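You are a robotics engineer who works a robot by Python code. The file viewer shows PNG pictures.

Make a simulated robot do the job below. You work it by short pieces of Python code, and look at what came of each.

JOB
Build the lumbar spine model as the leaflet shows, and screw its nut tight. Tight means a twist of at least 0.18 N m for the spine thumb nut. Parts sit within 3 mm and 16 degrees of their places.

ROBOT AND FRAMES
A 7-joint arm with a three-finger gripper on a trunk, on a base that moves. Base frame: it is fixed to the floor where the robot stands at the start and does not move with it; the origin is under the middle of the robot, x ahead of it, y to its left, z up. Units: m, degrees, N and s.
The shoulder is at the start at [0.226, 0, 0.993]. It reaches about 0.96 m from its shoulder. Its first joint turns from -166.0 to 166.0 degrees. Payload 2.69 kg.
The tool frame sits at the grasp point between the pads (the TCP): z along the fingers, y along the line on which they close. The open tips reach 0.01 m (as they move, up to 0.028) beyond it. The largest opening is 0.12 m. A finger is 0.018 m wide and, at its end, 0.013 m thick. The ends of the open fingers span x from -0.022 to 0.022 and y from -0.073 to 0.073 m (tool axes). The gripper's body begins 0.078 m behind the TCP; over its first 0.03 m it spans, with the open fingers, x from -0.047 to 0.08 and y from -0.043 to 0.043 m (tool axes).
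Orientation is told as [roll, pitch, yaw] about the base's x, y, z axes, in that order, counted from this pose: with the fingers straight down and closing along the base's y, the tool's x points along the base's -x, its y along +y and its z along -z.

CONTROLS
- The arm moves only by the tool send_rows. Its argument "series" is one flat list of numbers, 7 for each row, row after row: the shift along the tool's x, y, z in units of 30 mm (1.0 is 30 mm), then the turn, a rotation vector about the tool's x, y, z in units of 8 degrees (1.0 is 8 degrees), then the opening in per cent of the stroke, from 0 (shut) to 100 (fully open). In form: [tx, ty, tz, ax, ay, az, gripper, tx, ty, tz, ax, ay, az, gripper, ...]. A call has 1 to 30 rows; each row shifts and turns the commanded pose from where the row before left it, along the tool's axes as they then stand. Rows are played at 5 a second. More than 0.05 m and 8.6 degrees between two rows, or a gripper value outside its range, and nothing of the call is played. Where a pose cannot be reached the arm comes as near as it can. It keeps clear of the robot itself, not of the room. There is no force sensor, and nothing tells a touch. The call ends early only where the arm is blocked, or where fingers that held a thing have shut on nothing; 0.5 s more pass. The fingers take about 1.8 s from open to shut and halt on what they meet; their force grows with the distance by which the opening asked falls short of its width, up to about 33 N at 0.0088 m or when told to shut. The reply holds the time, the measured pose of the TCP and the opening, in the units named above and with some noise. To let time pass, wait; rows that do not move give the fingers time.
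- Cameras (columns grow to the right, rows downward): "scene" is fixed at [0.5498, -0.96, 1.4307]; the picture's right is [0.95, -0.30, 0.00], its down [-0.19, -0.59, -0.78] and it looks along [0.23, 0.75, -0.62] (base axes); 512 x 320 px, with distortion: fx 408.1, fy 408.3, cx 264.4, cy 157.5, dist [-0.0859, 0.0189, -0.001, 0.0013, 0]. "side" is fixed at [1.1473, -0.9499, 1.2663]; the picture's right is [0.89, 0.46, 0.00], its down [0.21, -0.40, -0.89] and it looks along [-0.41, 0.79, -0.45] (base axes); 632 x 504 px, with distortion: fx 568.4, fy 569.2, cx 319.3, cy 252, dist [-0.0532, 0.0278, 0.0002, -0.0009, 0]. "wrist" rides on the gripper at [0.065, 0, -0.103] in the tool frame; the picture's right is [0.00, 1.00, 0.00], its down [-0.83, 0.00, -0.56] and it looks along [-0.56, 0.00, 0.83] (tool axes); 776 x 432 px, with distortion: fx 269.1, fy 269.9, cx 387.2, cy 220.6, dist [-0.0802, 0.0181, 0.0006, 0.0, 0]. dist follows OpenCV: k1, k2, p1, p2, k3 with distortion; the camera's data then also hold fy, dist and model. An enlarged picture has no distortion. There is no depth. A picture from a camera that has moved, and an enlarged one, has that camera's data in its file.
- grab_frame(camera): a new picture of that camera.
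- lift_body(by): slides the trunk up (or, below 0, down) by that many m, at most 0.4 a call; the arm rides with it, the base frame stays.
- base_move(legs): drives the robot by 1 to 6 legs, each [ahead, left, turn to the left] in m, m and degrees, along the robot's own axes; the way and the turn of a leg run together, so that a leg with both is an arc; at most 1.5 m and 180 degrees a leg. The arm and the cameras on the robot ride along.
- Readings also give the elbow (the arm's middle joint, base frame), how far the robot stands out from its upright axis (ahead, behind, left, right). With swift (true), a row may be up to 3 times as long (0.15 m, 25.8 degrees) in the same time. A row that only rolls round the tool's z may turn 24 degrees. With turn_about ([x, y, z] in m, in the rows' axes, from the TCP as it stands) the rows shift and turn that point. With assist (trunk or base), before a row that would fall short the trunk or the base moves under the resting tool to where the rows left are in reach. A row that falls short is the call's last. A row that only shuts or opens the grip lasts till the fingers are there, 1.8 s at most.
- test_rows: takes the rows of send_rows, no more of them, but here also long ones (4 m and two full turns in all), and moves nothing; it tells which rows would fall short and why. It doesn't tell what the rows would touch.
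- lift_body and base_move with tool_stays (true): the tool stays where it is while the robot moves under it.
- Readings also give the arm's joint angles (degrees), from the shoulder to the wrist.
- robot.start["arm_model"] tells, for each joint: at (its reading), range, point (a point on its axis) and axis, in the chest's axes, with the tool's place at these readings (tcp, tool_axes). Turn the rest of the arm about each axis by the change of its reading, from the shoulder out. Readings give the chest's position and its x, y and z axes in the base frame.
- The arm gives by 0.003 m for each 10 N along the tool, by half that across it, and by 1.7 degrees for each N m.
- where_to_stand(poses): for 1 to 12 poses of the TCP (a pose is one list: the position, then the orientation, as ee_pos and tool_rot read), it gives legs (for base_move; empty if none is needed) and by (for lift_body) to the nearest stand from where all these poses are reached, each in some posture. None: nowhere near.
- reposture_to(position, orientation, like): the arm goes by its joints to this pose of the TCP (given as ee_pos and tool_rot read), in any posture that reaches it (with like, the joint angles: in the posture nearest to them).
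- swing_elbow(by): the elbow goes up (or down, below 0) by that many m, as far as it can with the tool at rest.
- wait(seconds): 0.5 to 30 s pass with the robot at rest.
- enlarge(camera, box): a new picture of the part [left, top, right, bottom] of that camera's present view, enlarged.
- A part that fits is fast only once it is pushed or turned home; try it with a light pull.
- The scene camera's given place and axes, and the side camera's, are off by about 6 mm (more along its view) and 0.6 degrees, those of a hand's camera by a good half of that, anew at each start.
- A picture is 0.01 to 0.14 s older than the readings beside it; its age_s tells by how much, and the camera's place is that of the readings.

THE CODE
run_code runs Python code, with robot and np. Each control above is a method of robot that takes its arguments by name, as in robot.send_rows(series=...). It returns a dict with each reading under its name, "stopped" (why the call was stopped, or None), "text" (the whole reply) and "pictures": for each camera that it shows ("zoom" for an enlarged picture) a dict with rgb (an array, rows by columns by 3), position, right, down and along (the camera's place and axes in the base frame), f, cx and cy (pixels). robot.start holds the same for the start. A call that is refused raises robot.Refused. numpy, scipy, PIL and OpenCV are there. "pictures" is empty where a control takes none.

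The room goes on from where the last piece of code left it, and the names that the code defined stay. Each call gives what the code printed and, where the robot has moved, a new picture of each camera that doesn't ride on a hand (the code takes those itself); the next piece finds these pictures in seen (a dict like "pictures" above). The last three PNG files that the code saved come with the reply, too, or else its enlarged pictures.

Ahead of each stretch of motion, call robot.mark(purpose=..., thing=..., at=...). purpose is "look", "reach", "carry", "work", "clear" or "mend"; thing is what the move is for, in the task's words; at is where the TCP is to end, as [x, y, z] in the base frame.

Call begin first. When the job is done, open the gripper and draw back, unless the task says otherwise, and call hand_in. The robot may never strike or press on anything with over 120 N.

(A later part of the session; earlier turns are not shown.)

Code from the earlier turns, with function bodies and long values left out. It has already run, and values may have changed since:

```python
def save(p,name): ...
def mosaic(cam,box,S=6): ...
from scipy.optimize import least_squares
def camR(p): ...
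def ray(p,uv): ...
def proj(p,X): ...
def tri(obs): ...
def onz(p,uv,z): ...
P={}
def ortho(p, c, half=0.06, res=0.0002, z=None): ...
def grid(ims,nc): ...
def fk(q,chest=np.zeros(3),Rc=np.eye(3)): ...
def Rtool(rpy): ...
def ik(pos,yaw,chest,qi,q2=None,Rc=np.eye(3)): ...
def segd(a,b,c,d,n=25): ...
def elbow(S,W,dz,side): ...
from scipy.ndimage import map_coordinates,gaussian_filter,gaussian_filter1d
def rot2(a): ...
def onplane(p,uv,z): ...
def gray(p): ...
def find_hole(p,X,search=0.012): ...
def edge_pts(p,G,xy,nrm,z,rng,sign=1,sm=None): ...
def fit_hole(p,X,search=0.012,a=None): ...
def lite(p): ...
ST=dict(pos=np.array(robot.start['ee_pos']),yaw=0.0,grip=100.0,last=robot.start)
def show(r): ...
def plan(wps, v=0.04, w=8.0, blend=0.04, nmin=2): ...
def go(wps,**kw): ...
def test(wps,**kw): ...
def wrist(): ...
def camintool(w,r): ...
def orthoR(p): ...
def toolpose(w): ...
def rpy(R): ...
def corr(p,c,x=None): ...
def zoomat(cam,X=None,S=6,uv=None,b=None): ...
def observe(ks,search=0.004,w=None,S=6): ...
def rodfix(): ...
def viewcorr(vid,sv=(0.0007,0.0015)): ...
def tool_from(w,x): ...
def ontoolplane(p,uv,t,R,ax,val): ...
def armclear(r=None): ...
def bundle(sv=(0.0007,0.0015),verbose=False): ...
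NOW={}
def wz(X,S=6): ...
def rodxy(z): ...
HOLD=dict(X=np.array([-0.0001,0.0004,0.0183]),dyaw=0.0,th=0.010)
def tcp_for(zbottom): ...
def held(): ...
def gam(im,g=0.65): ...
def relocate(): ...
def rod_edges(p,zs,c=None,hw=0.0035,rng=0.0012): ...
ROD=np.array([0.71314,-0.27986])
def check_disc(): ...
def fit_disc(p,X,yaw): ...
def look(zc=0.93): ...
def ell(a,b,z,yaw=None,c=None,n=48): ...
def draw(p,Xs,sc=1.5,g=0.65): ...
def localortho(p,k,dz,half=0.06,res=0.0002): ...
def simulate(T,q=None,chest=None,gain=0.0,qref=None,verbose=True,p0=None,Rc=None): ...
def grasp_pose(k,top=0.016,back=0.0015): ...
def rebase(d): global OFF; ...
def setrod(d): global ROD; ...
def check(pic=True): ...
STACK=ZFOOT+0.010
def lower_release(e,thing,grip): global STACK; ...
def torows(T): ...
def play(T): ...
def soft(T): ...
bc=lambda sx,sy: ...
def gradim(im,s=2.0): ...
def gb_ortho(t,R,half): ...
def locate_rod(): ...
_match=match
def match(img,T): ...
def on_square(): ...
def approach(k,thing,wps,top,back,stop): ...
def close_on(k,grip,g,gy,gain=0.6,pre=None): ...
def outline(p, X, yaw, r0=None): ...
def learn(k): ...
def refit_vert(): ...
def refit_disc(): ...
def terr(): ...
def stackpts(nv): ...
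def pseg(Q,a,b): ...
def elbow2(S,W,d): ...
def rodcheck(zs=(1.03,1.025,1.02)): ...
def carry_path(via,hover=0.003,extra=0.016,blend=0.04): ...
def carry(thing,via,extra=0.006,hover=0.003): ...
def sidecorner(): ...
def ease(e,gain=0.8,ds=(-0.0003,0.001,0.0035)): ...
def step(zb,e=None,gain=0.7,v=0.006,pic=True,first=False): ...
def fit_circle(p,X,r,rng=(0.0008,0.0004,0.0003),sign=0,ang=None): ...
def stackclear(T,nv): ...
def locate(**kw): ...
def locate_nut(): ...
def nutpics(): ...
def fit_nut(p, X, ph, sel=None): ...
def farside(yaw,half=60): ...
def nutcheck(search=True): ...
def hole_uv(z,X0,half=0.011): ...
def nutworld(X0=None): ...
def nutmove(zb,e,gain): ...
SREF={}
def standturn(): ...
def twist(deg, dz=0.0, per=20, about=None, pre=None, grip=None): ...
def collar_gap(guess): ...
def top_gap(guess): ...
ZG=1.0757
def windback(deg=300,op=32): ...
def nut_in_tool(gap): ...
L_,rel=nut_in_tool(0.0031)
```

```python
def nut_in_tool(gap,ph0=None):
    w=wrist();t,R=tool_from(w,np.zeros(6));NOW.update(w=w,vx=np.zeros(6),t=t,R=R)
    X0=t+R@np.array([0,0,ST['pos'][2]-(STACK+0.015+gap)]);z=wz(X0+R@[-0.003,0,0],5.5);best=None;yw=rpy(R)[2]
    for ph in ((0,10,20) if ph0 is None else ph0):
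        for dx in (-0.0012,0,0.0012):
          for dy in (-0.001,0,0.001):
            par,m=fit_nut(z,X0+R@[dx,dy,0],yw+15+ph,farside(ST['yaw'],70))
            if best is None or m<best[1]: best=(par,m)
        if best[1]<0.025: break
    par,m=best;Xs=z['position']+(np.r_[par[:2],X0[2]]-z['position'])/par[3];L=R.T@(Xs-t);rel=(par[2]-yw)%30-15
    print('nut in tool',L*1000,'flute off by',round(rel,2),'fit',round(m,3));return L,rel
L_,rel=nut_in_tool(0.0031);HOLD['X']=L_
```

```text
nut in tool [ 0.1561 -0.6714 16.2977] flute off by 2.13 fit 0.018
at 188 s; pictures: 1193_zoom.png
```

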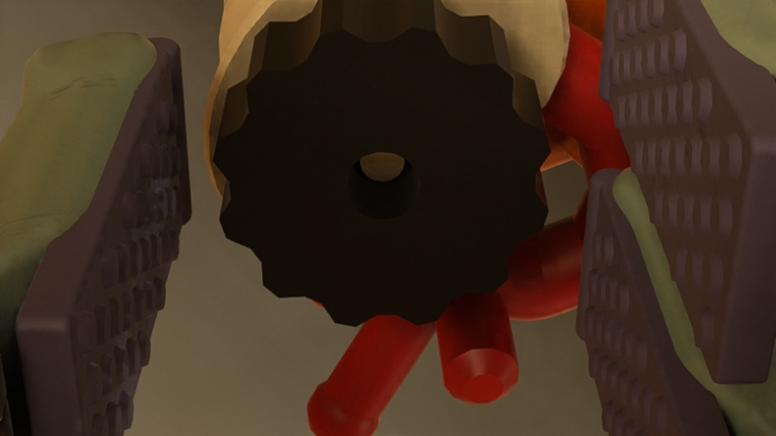

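```python
AB=np.array([0.0001,0.0003,0])
def stroke(L,deg=300,grip=20,gain=0.8,dz=0.0005,per=22):
    R=Rtool([0,0,ST['yaw']]);want=R@((L-AB)*[1,1,0])*gain
    nom=np.r_[ROD,ST['pos'][2]]-R@AB;rebase(nom-(ST['pos']+want))
    d=R.T@want/0.03;n=int(np.ceil(deg/per));wt=np.r_[0.5,np.ones(n-1),0.5]
    rows=[[float(x) for x in d]+[0,0,0,ST['grip']-3],[0,0,0,0,0,0,grip],[0,0,dz/0.03,0,0,0.6,grip]]+[[0,0,0,0,0,float((deg-4.8)*x/wt.sum()/8),grip] for x in wt]
    r=robot.send_rows(series=sum(rows,[]),turn_about=[float(x) for x in AB])
    ST['yaw']-=deg;ST['pos']=np.r_[ROD,nom[2]-dz]-Rtool([0,0,ST['yaw']])@AB;ST['grip']=grip;show(r)
    if r['stopped'] or 'short' in r['text']: print(r['text']);raise RuntimeError('stopped')
stroke(L_)
L1_,rel1=nut_in_tool(0.0023);sx=standturn()
assert abs(sx[2])<0.5
windback()
N=nutworld(np.r_[ROD,STACK+0.0173]);L_,rel=nut_in_tool(N[2]-STACK-0.015);HOLD['X']=L_;nutcheck()
```

```text
t 192.3 stopped None | cmd [ 0.7133 -0.2802  1.0752] -352.0 | ee [0.7115, -0.2827, 1.0749] [-0.2, -0.2, 7.8] open 0.0288 
   q [92.0, 112.9, -75.6, 76.3, -70.2, 108.1, 163.2] elbow [0.3803, -0.1956, 1.1877] chest [0.2559, 0.1321, 1.0371] base [0.1304, 0.1294, 0.8]
nut in tool [ 0.012   0.5803 15.9557] flute off by 2.99 fit 0.031
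stand shift mm, turn deg [-0.016  0.07  -0.001] [0.97, 0.99, 0.98, 0.97, 0.94]
t 196.1 stopped None | cmd [ 0.7131 -0.2799  1.0757] -52.0 | ee [0.7113, -0.2802, 1.0736] [0.1, 0.1, -52.0] open 0.0381 
   q [91.3, 110.6, -73.1, 76.3, -72.7, 110.4, -136.2] elbow [0.3876, -0.1995, 1.1756] chest [0.2569, 0.1326, 1.0403] base [0.1304, 0.1294, 0.8]
nut-rod [-0.0194  0.1636] bottom-tip -10.87 gap 2.23 0.03276019234090692 (np.float64(3.23), np.float64(0.034), 0.93) (np.float64(3.25), np.float64(0.03), 0.96)
nut-rod [-0.0203  0.1051] bottom-tip -10.81 gap 2.29 0.070700158526421 (np.float64(3.2), np.float64(0.03), 0.93) (np.float64(3.24), np.float64(0.036), 0.95)
nut in tool [-0.0929  0.9018 16.5151] flute off by 2.73 fit 0.021
rough [ 0.7118 -0.2798  1.0588] [ -0.0838   0.095  -51.929 ]
at 196 s; pictures: scene, side, a.png, b.png
```

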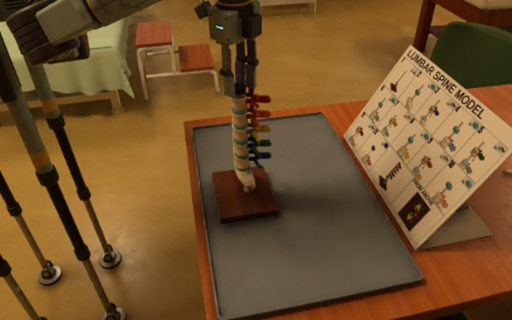

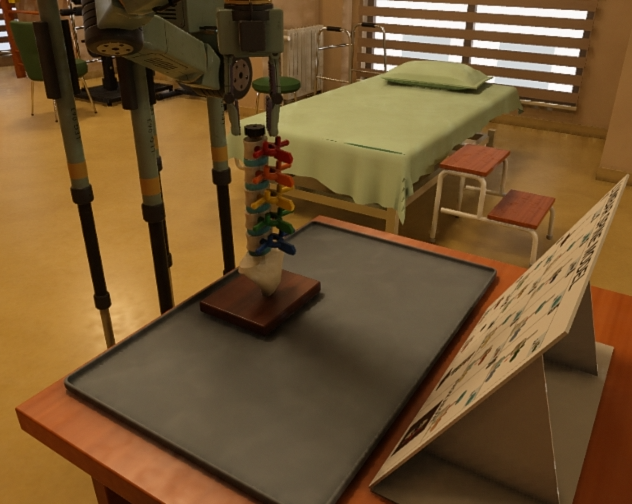

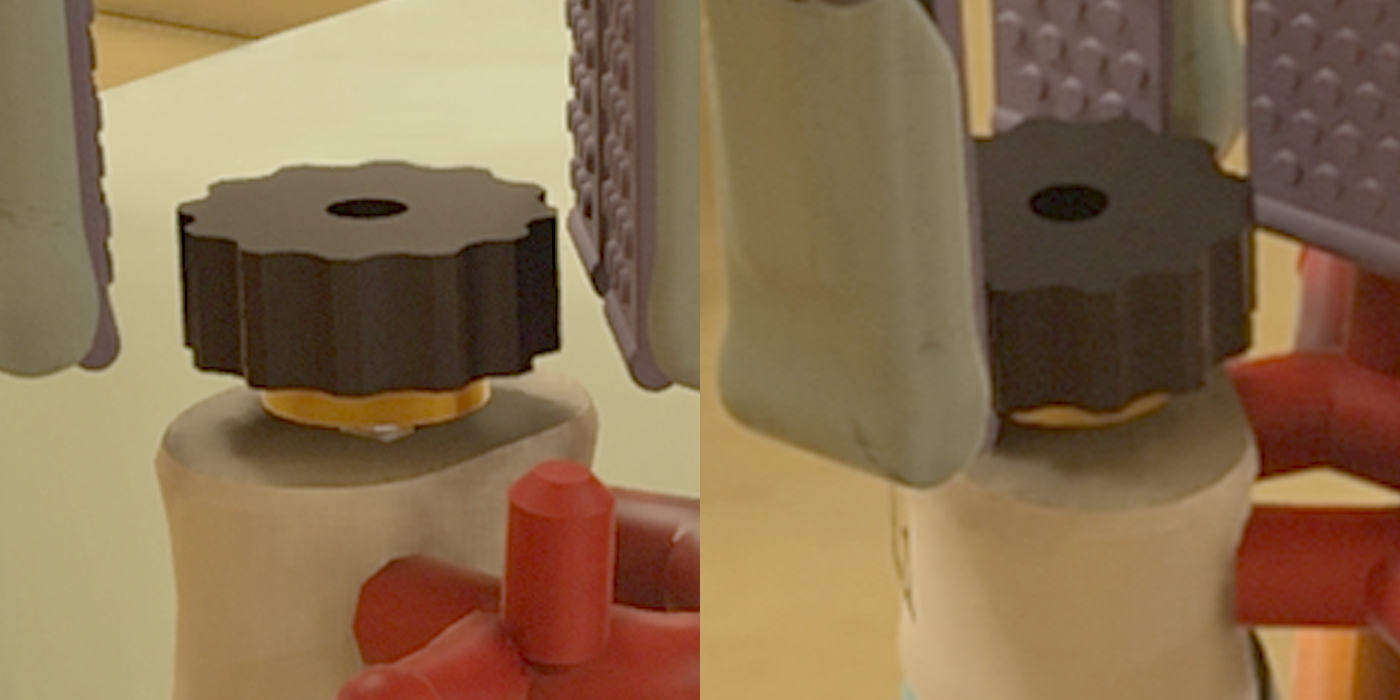

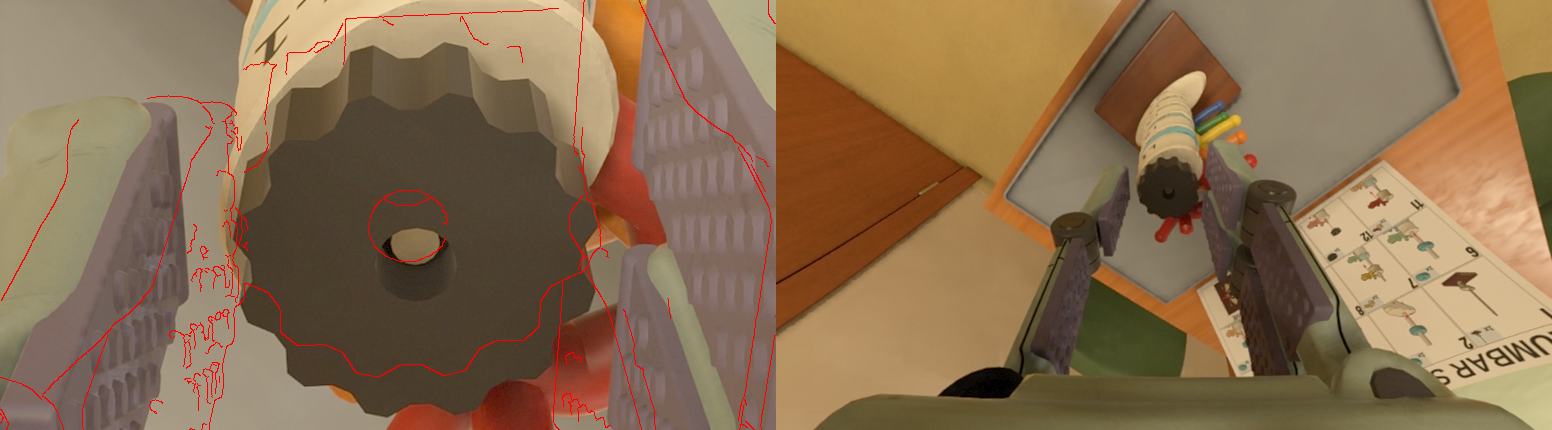

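```python
AB=np.array([0.0,0.0005,0]);gap=N[2]-STACK-0.015
for i in range(2):
    stroke(L_,gain=0.6);gap-=0.00083
    L1_,rel1=nut_in_tool(gap);sx=standturn()
    assert abs(sx[2])<0.5 and abs(rel1-rel)<4
    windback(302 if i==0 else 328)
    L_,rel=nut_in_tool(gap);print(top_gap(gap));HOLD['X']=L_
    assert np.abs(L_[:2]).max()<0.002
nutcheck()
```

```text
t 200.3 stopped None | cmd [ 0.7132 -0.2804  1.0752] -352.0 | ee [0.7138, -0.2803, 1.0737] [0.0, 0.3, 8.0] open 0.0287 
   q [91.4, 112.8, -75.9, 75.8, -70.4, 108.5, 163.1] elbow [0.387, -0.1944, 1.1853] chest [0.2566, 0.1326, 1.0399] base [0.1304, 0.1294, 0.8]
nut in tool [ 0.6388  0.3632 16.5492] flute off by 2.57 fit 0.035
stand shift mm, turn deg [ 0.032  0.153 -0.047] [0.96, 0.99, 0.97, 0.97, 0.92]
t 204.4 stopped None | cmd [ 0.7131 -0.2799  1.0757] -50.0 | ee [0.7142, -0.279, 1.0755] [0.2, 0.1, -49.5] open 0.038 
   q [91.0, 110.5, -72.7, 76.0, -72.8, 110.8, -138.4] elbow [0.3873, -0.201, 1.1762] chest [0.2555, 0.1334, 1.0386] base [0.1304, 0.1294, 0.8]
nut in tool [-0.2897 -1.1004 18.2613] flute off by -0.24 fit 0.019
[ 1.424  -0.0635  0.935 ]
t 208.6 stopped None | cmd [ 0.7132 -0.2804  1.0752] -350.0 | ee [0.7125, -0.2806, 1.0753] [0.1, -0.1, 9.8] open 0.0289 
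   q [91.8, 113.0, -75.8, 76.0, -70.1, 108.2, 161.2] elbow [0.3834, -0.1939, 1.1849] chest [0.256, 0.1326, 1.0368] base [0.1304, 0.1294, 0.8]
nut in tool [ 0.4066  0.4044 17.8101] flute off by -0.0 fit 0.021
stand shift mm, turn deg [ 0.01   0.124 -0.006] [0.96, 0.99, 0.97, 0.97, 0.93]
t 212.6 stopped None | cmd [ 0.7131 -0.2799  1.0757] -22.0 | ee [0.7146, -0.2804, 1.0756] [0.2, 0.1, -21.6] open 0.0382 
   q [90.2, 108.5, -70.6, 75.9, -75.3, 112.6, -165.9] elbow [0.394, -0.2034, 1.1637] chest [0.2555, 0.1322, 1.0385] base [0.1304, 0.1294, 0.8]
nut in tool [ 1.0697 -0.2836 17.7585] flute off by 1.42 fit 0.017
[ 0.5753 -0.0601  0.94  ]
rough [ 0.7118 -0.2812  1.057 ] [  0.1233   0.2629 -21.5765]
at 213 s; pictures: scene, side, a.png, b.png
```

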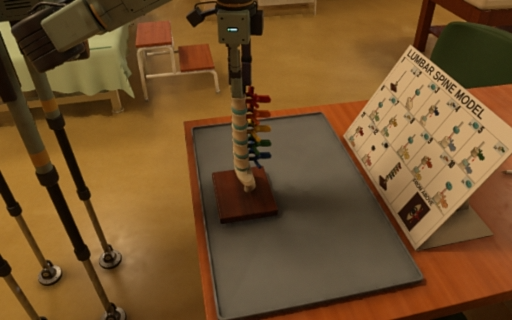

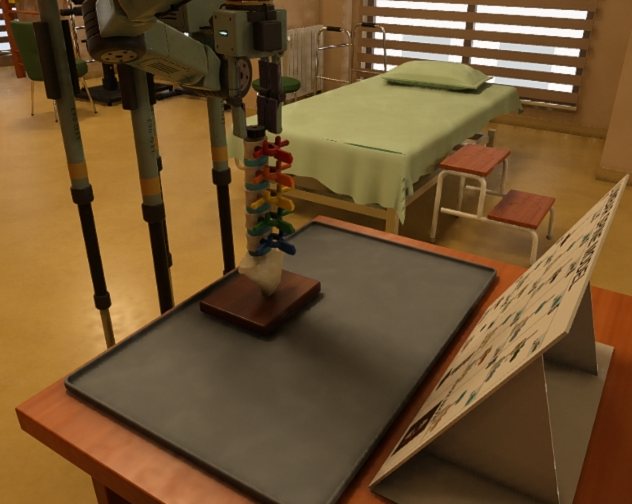

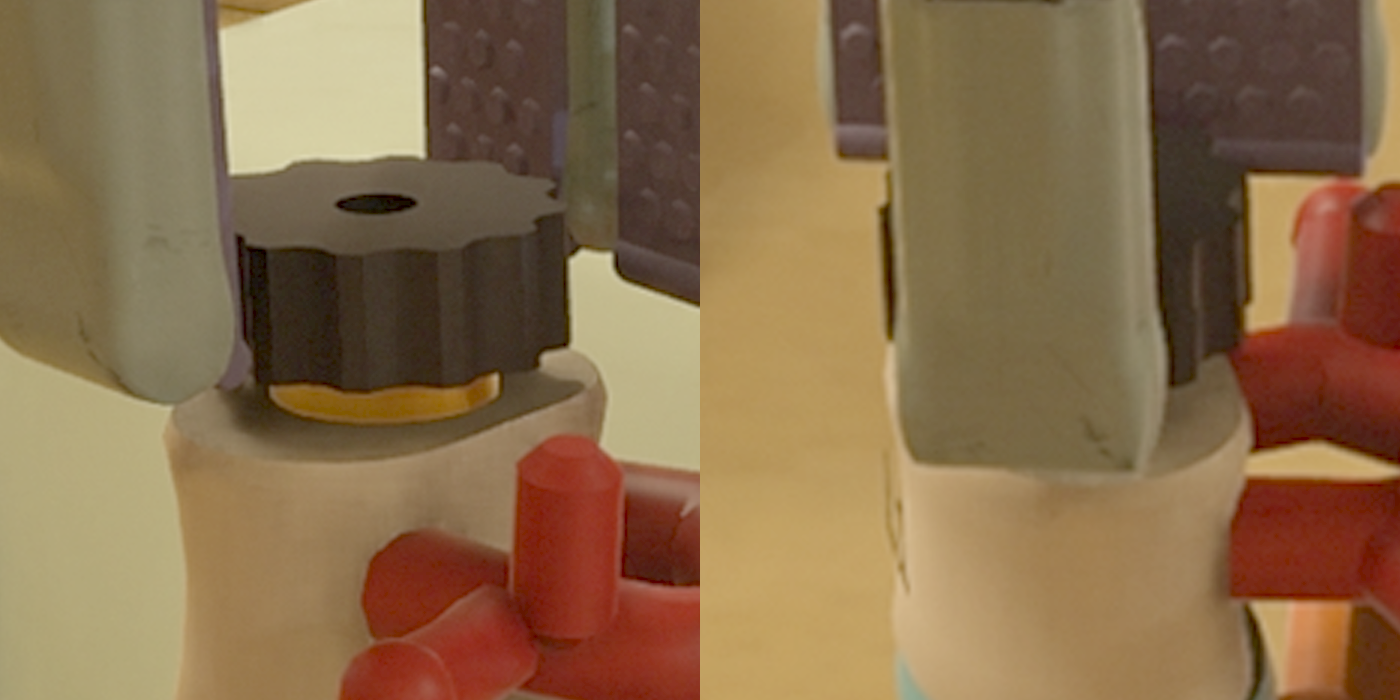

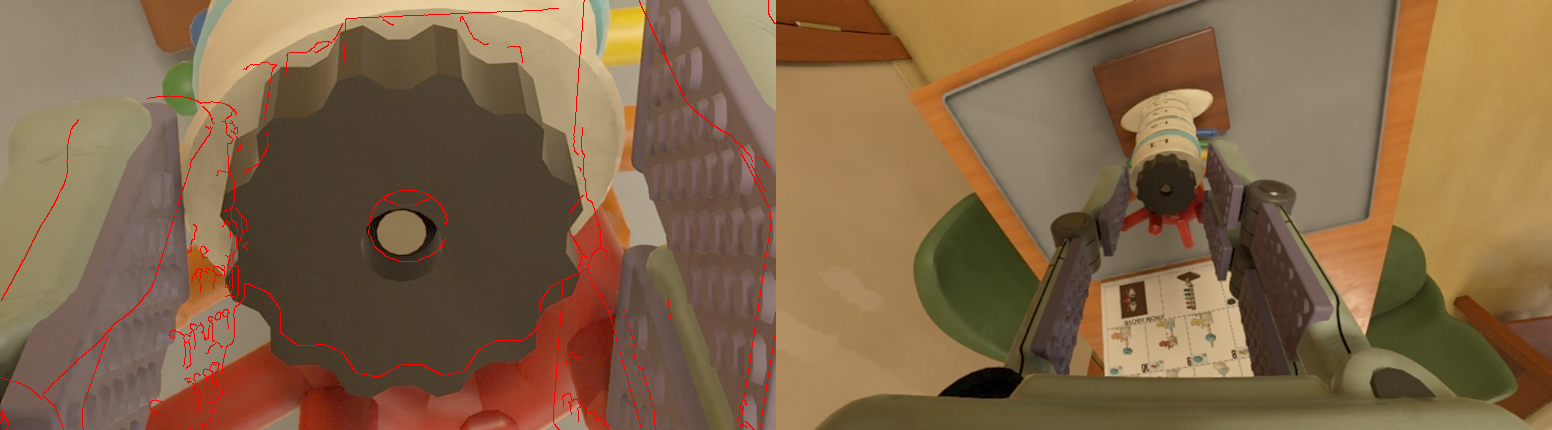

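```python
AB=np.array([0.0002,0.0004,0])
stroke(L_,deg=190,grip=18.5,gain=0.7,dz=0.0008,per=19)
def status(gap=0.0):
    L,rel=nut_in_tool(gap);sx=standturn();lag=(rpy(NOW['R'])[2]-ST['yaw']+180)%360-180
    print('yaw lag',round(lag,2),'gap',top_gap(gap));HOLD['X']=L;return rel,sx,lag
st=status();nutcheck()
```

```text
t 216.5 stopped None | cmd [ 0.7132 -0.2795  1.0749] -212.0 | ee [0.7119, -0.2798, 1.0743] [-0.1, 0.3, 147.7] open 0.0287 
   q [92.0, 111.9, -74.6, 76.8, -71.2, 108.6, 23.9] elbow [0.3828, -0.1993, 1.1805] chest [0.2558, 0.132, 1.0386] base [0.1304, 0.1294, 0.8]
nut in tool [ 0.1533  0.6066 17.4829] flute off by 1.51 fit 0.016
stand shift mm, turn deg [-0.501  0.415  0.016] [0.95, 0.98, 0.97, 0.96, 0.92]
yaw lag -0.44 gap [0.5375 0.671  0.935 ]
rough [ 0.712  -0.2798  1.0578] [ -0.0994   0.4418 147.5603]
at 217 s; pictures: scene, side, a.png, b.png
```

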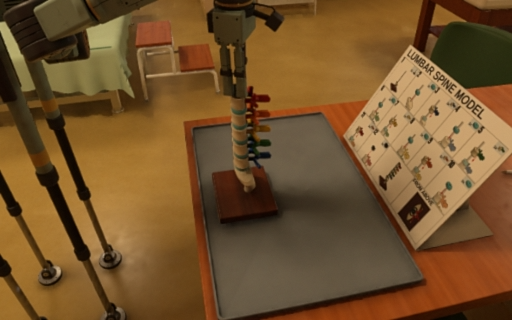

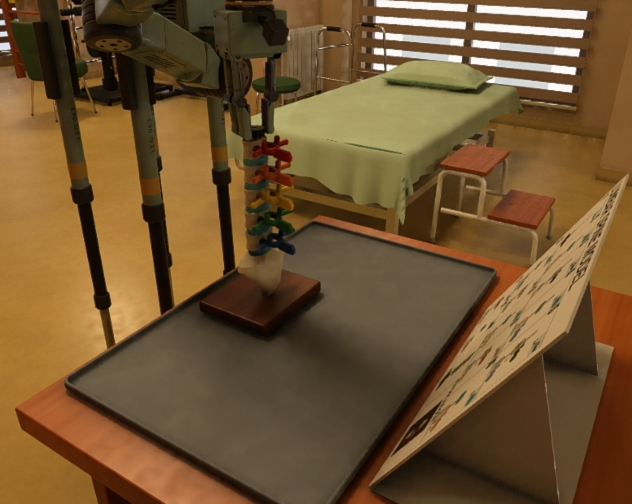

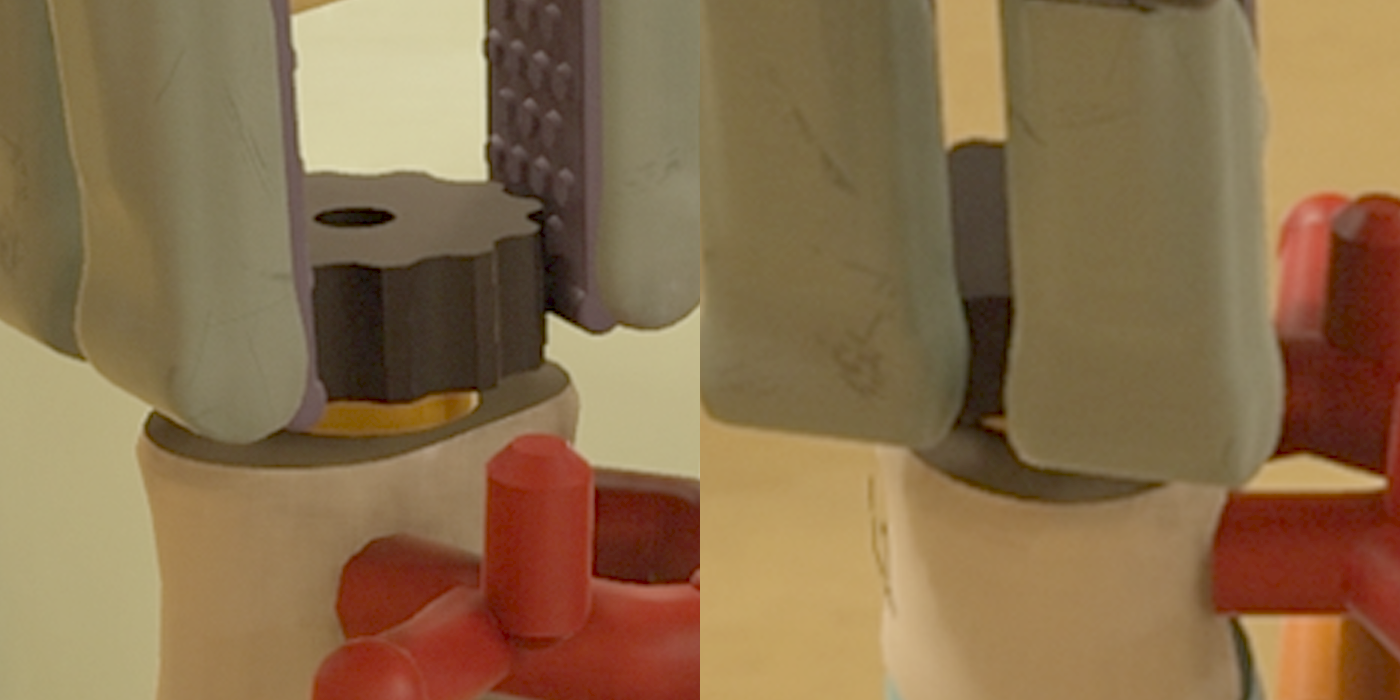

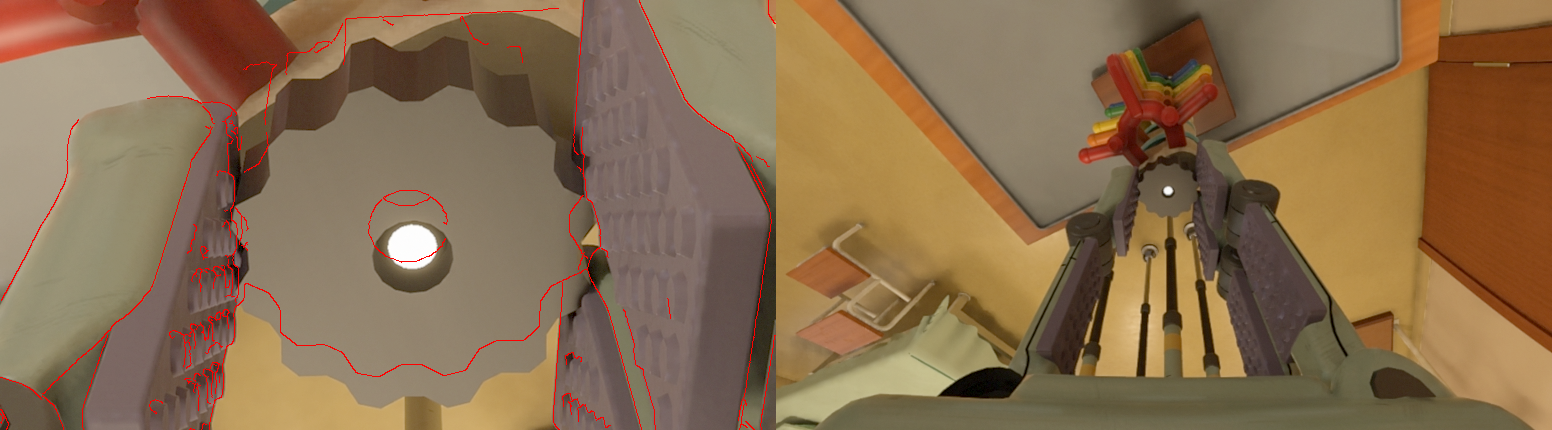

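```python
def twist2(deg,shift=(0,0,0),per=8,grip=None):
    gp=ST['grip'] if grip is None else grip
    n=max(1,int(np.ceil(abs(deg)/per)));d=Rtool([0,0,ST['yaw']]).T@np.array(shift,float)/0.03
    rows=[[float(x) for x in (d if i==0 else 0*d)]+[0,0,float(deg/n/8),gp] for i in range(n)]
    r=robot.send_rows(series=sum(rows,[]),turn_about=[float(x) for x in AB])
    ST['yaw']-=deg;ST['pos']=np.r_[ROD,ST['pos'][2]+shift[2]]-Rtool([0,0,ST['yaw']])@AB;ST['grip']=gp;show(r)
    if r['stopped'] or 'short' in r['text']: print(r['text'])
twist2(32,(0.0008,0.0,-0.002))
st=status();nutcheck()
```

```text
t 217.8 stopped None | cmd [ 0.7134 -0.2796  1.0729] -244.0 | ee [0.7135, -0.2799, 1.0734] [-0.1, 0.2, 115.7] open 0.0287 
   q [92.0, 113.2, -76.4, 76.4, -69.7, 107.4, 55.3] elbow [0.3814, -0.1936, 1.1875] chest [0.2556, 0.1321, 1.0386] base [0.1304, 0.1294, 0.8]
nut in tool [ 0.2119  0.5884 17.4861] flute off by 1.6 fit 0.014
stand shift mm, turn deg [-0.316 -0.057 -0.186] [0.96, 0.99, 0.97, 0.95, 0.89]
yaw lag -0.38 gap [-0.0294  0.2539  0.93  ]
rough [ 0.7131 -0.281   1.057 ] [ -0.1838   0.2799 115.6153]
at 218 s; pictures: scene, side, a.png, b.png
```

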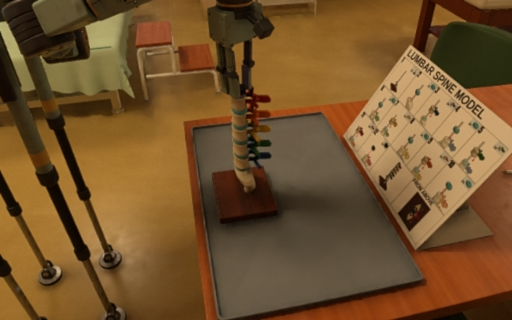

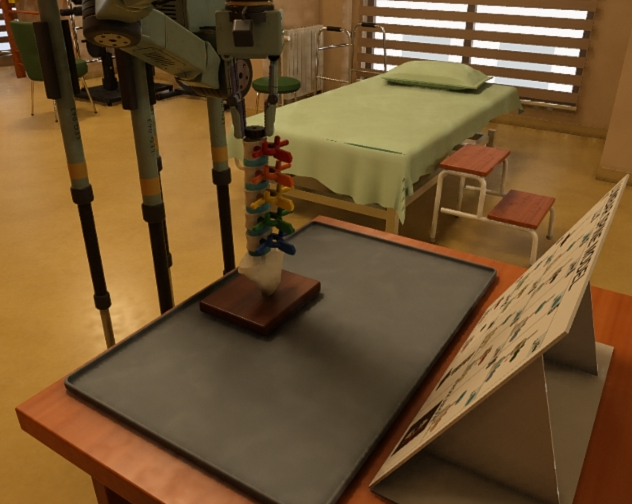

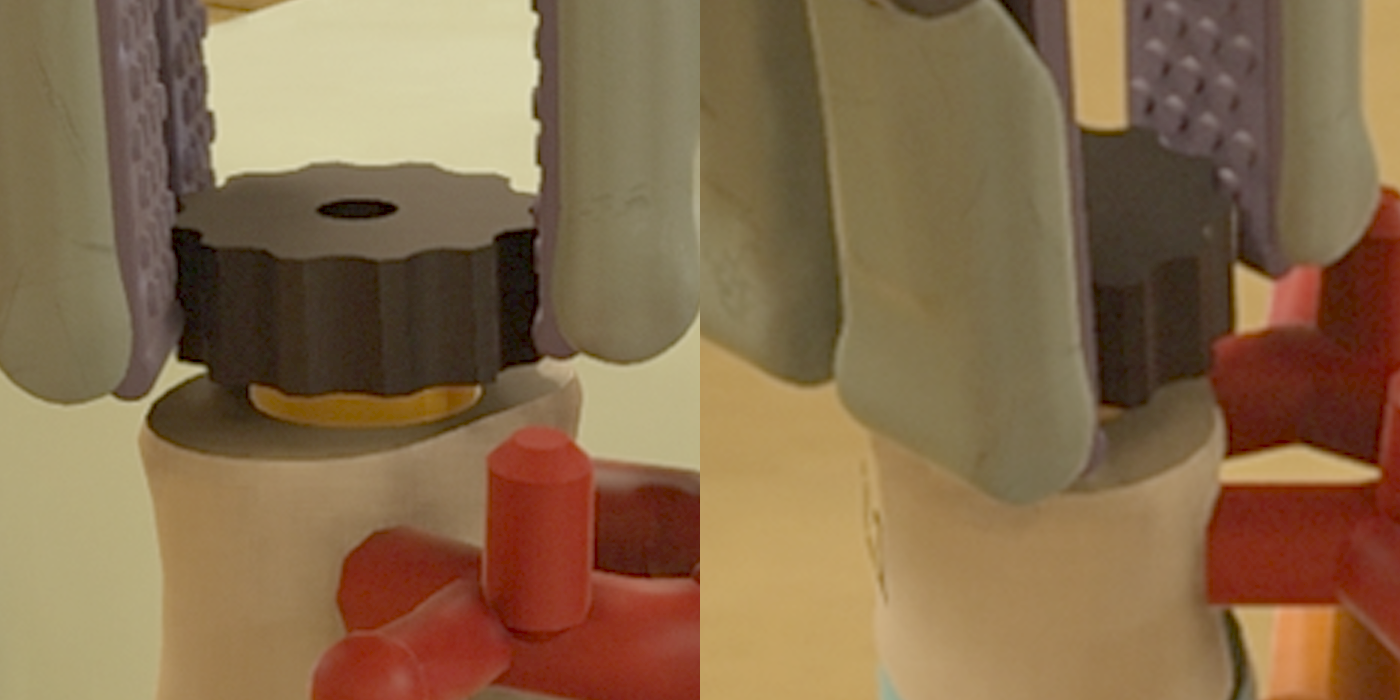

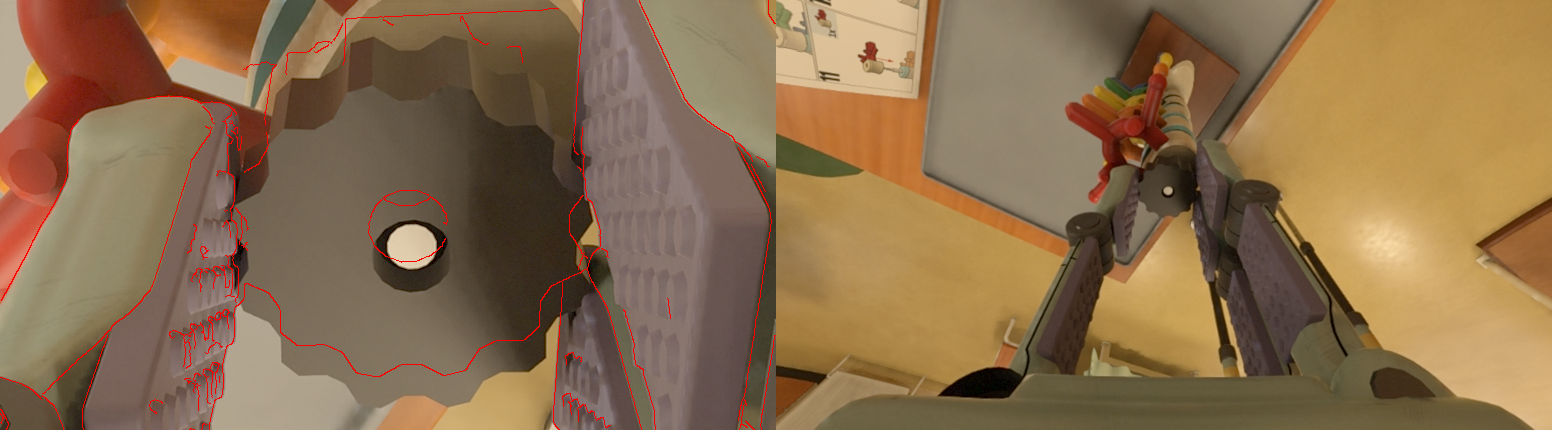

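```python
rel0=st[0]
for i in range(3):
    twist2(16,(0,0,-0.001 if i==0 else 0))
    st=status()
    if abs(st[0]-rel0)>1.0 or abs(st[1][2])>1.0: break
nutcheck()
```

```text
t 218.6 stopped None | cmd [ 0.7135 -0.2796  1.0719] -260.0 | ee [0.7134, -0.28, 1.0734] [-0.3, 0.5, 99.7] open 0.0287 
   q [91.9, 112.6, -75.5, 76.6, -70.8, 108.0, 71.7] elbow [0.3824, -0.1976, 1.1827] chest [0.2551, 0.1322, 1.0381] base [0.1303, 0.1294, 0.8]
nut in tool [ 0.2847  0.5832 17.5059] flute off by 1.79 fit 0.013
stand shift mm, turn deg [-0.307 -0.059 -0.201] [0.96, 0.99, 0.97, 0.96, 0.85]
yaw lag -0.44 gap [-0.0664  0.226   0.95  ]
t 219.3 stopped None | cmd [ 0.7136 -0.2798  1.0719] -276.0 | ee [0.7131, -0.28, 1.0732] [-0.6, 0.4, 84.0] open 0.0287 
   q [92.1, 112.8, -75.7, 76.6, -70.4, 107.7, 87.1] elbow [0.3816, -0.1974, 1.1842] chest [0.2575, 0.132, 1.0377] base [0.1304, 0.1294, 0.8]
nut in tool [ 0.3373  0.5321 17.4501] flute off by 2.21 fit 0.013
stand shift mm, turn deg [-0.311 -0.041 -0.2  ] [0.96, 0.99, 0.97, 0.95, 0.85]
yaw lag 0.01 gap [-0.1036  0.2307  0.92  ]
t 220.1 stopped None | cmd [ 0.7136 -0.2799  1.0719] -292.0 | ee [0.7136, -0.2805, 1.0731] [-0.4, 0.0, 68.2] open 0.0287 
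   q [92.0, 112.1, -75.0, 76.7, -70.9, 108.1, 103.2] elbow [0.3794, -0.1961, 1.1828] chest [0.255, 0.133, 1.0377] base [0.1304, 0.1294, 0.8]
nut in tool [ 0.4154  0.4593 17.3247] flute off by 3.24 fit 0.012
stand shift mm, turn deg [-0.316 -0.048 -0.203] [0.94, 0.99, 0.97, 0.94, 0.87]
yaw lag -0.02 gap [-0.0979  0.2517  0.71  ]
rough [ 0.7131 -0.2816  1.0559] [-0.5873 -0.0229 67.9834]
at 220 s; pictures: scene, side, a.png, b.png
```

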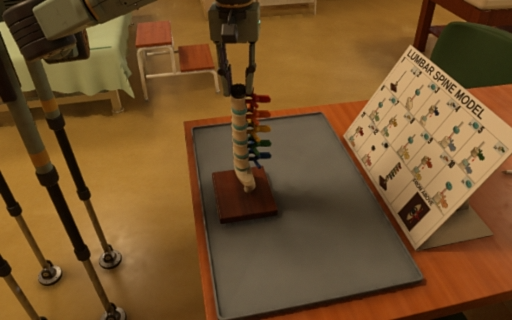

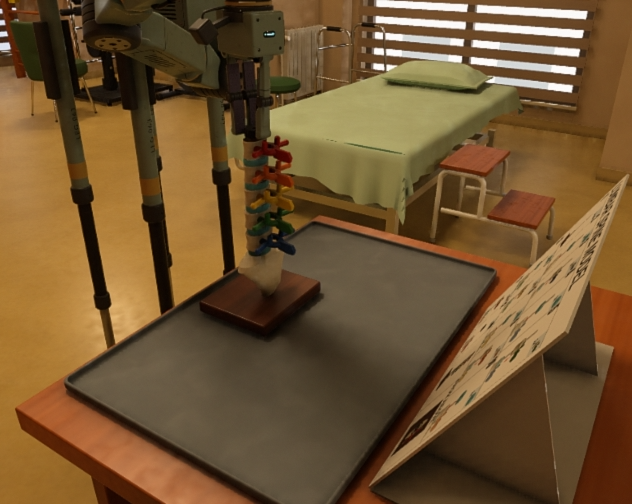

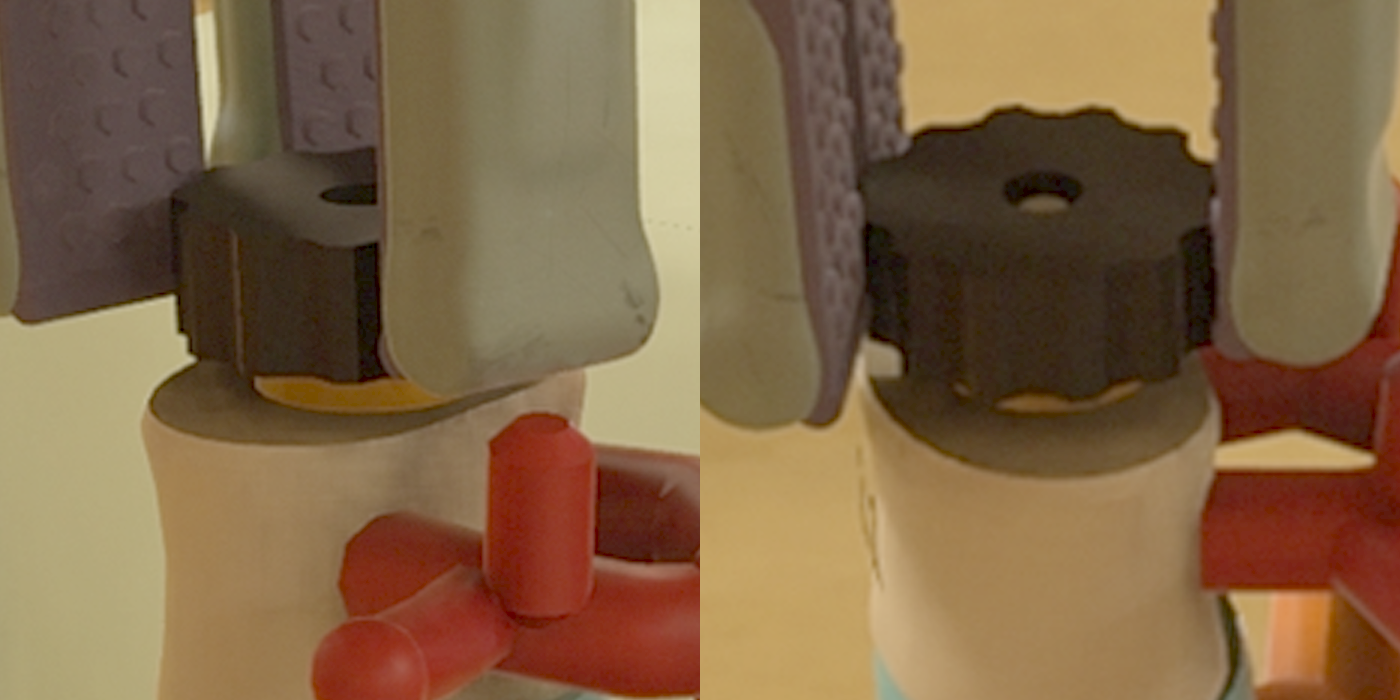

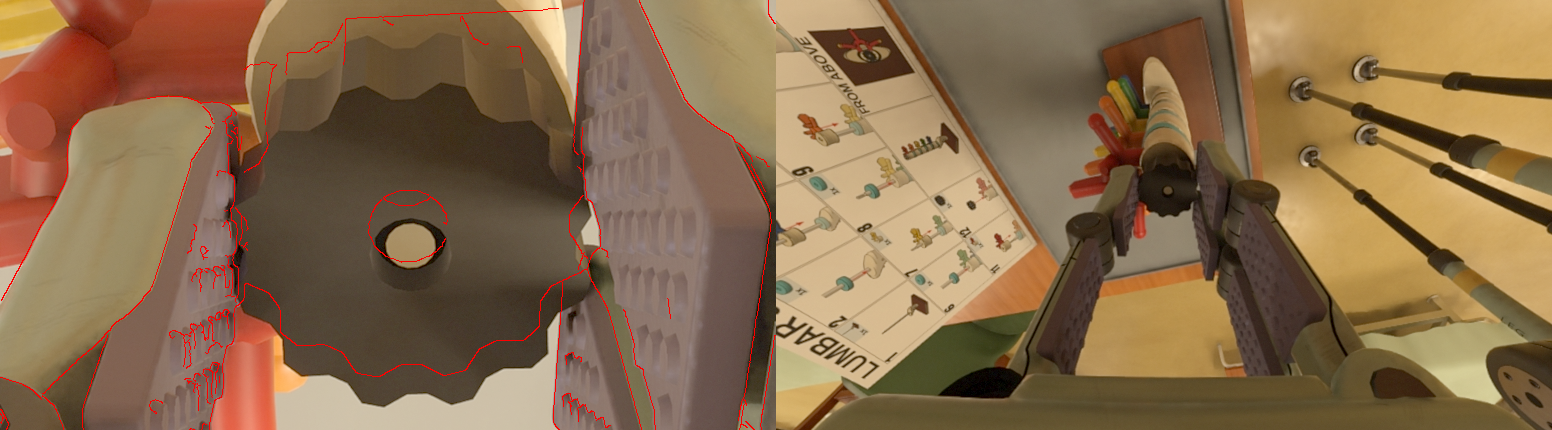

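```python
for i in range(3):
    prev=st
    twist2(10,per=5)
    st=status()
    print('slip this step',round(st[0]-prev[0],2),'stand',round(st[1][2]-prev[1][2],2))
    if abs(st[0]-prev[0])>3.0 or abs(st[1][2])>1.5: break
nutcheck()
```

```text
t 220.7 stopped None | cmd [ 0.7136 -0.28    1.0719] -302.0 | ee [0.7132, -0.281, 1.0729] [-0.1, 0.0, 58.3] open 0.0287 
   q [92.0, 113.0, -76.2, 76.4, -70.0, 107.6, 112.6] elbow [0.3845, -0.195, 1.1893] chest [0.2548, 0.1331, 1.0377] base [0.1303, 0.1294, 0.8]
nut in tool [-0.1532  0.369  17.0884] flute off by 7.71 fit 0.016
stand shift mm, turn deg [-0.306 -0.048 -0.204] [0.95, 0.99, 0.97, 0.94, 0.89]
yaw lag 0.24 gap [-0.1701  4.9863  0.25  ]
slip this step 4.47 stand -0.0
rough [ 0.7125 -0.2818  1.0551] [-0.2144  0.1706 58.2356]
at 221 s; pictures: scene, side, a.png, b.png
```

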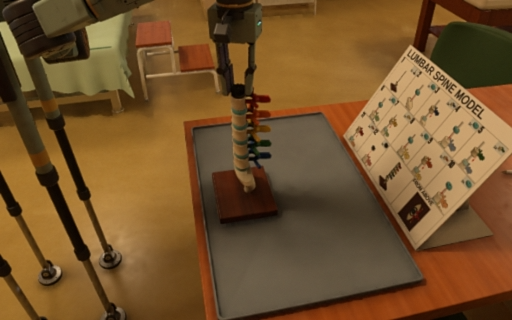

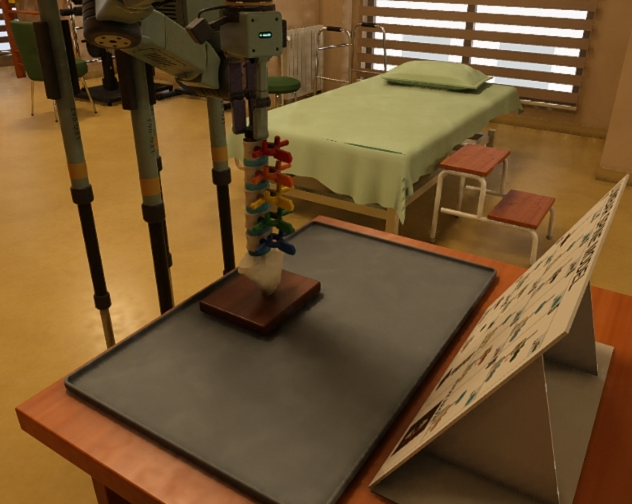

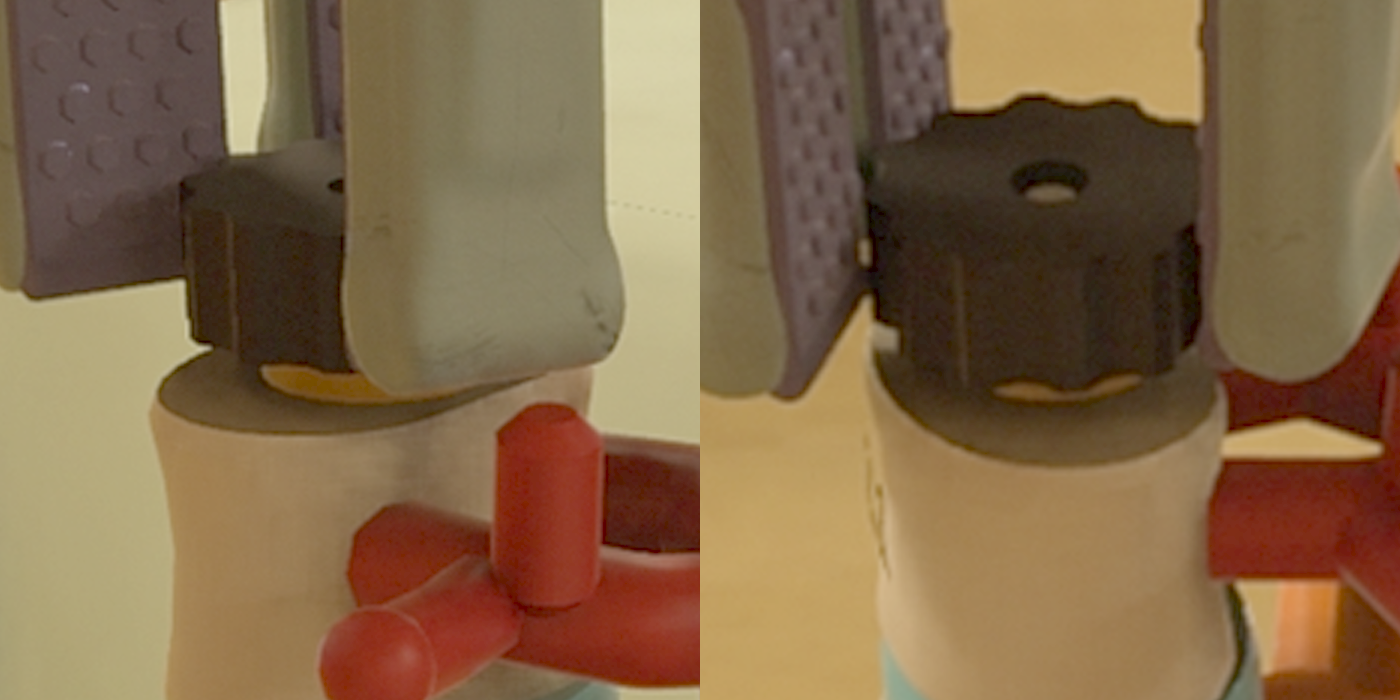

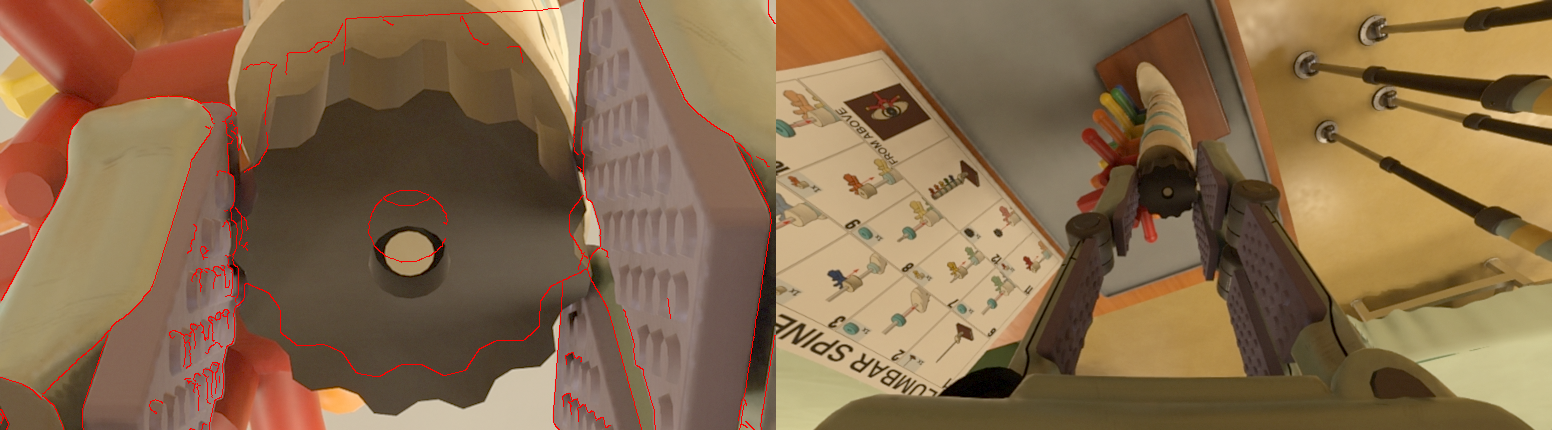

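```python
import inspect
print(ST)
st=status(); print(st)
```

```text
{'pos': array([ 0.7136, -0.28  ,  1.0719]), 'yaw': -302.0, 'grip': 18.5, 'last': {'stopped': None, 'text': "time_s: 220.7\nee_pos: [0.7132, -0.281, 1.0729]\ntool_rot: [-0.1, 0.0, 58.3]\nopening: 0.0287\njoint angles: [92.0, 113.0, -76.2, 76.4, -70.0, 107.6, 112.6]\nelbow: [0.3845, -0.195, 1.1893]\njoints allow a turn about the tool's z of: [0.0, -280.0]\ntrunk travel left (down, up): [-0.615, -0.002]\nrobot x, y, heading: [0.1303, 0.1294, 0.8]\nstands out: [0.627, 0.306, 0.306, 0.499]\nchest position: [0.2548, 0.1331, 1.0377]\nchest axes: [[0.9999, 0.0108, 0.0004], [-0.0108, 0.9999, 0.0], [-0.0004, 0.0, 1.0]]", 'time_s': 220.7, 'ee_pos': [0.7132, -0.281, 1.0729], 'tool_rot': [-0.1, 0.0, 58.3], 'opening': 0.0287, 'joint angles': [92.0, 113.0, -76.2, 76.4, -70.0, 107.6, 112.6], 'elbow': [0.3845, -0.195, 1.1893], "joints allow a turn about the tool's z of": [0.0, -280.0], 'trunk travel left (down, up)': [-0.615, -0.002], 'robot x, y, heading': [0.1303, 0.1294, 0.8], 'stands out': [0.627, 0.306, 0.306, 0.499], 'chest position': [0.2548, 0.1331, 1.0377], 'chest axes': [[0.9999, 0.0108, 0.0004], [-0.0108, 0.9999, 0.0], [-0.0004, 0.0, 1.0]], 'pictures': {}}}
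nut in tool [-0.1494  0.371  17.0841] flute off by 7.69 fit 0.017
stand shift mm, turn deg [-0.307 -0.047 -0.203] [0.95, 0.99, 0.97, 0.94, 0.9]
yaw lag 0.24 gap [-0.245   5.0309  0.25  ]
(np.float64(7.692175956141114), array([-0.3067, -0.0467, -0.203 ]), np.float64(0.23564876061527684))
at 221 s; pictures: 1331_zoom.png, 1332_zoom.png, 1333_zoom.png
```

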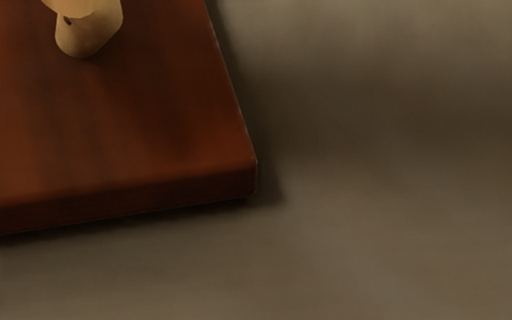

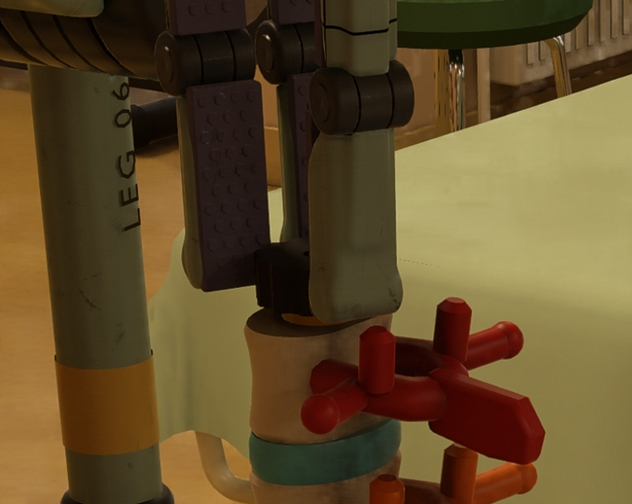

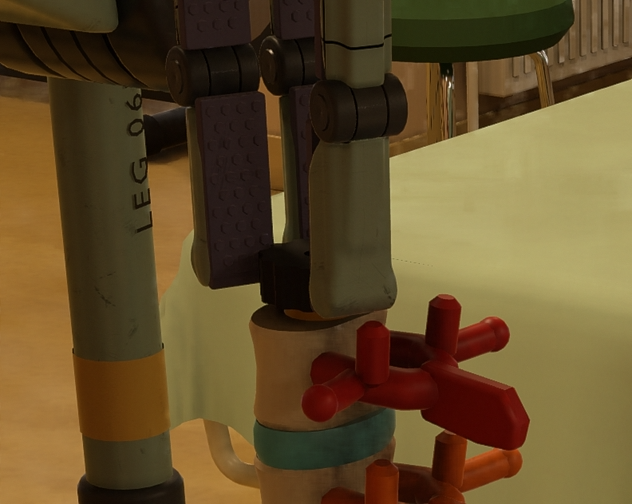

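```python
robot.mark(purpose='work',thing='spine thumb nut',at=[float(x) for x in ST['pos']])
twist2(10,per=5,grip=16)
st=status(); print(st)
lags=[]
for i in range(6):
    w=wrist();t,R=tool_from(w,np.zeros(6));lags.append((rpy(R)[2]-ST['yaw']+180)%360-180)
print(np.round(lags,2),np.mean(lags))
save(gam(zoomat('side',np.r_[ROD,0.97],S=2.4)['rgb']),'a.png')
```

```text
t 221.4 stopped None | cmd [ 0.7136 -0.28    1.0719] -312.0 | ee [0.7119, -0.2824, 1.0731] [-0.2, 0.2, 48.7] open 0.0285 
   q [91.8, 112.2, -75.3, 76.5, -70.9, 108.4, 122.6] elbow [0.3838, -0.197, 1.1834] chest [0.2548, 0.1331, 1.038] base [0.1304, 0.1294, 0.8]
nut in tool [ 0.0861  0.0784 16.8097] flute off by 11.23 fit 0.024
stand shift mm, turn deg [-0.304 -0.032 -0.205] [0.96, 0.99, 0.97, 0.94, 0.87]
yaw lag 0.65 gap [-0.7638  8.0062  0.    ]
(np.float64(11.234150910448143), array([-0.304 , -0.0317, -0.2051]), np.float64(0.654537042893935))
[0.65 0.65 0.65 0.65 0.65 0.65] 0.654537042893935
at 221 s; pictures: scene, side, a.png
```

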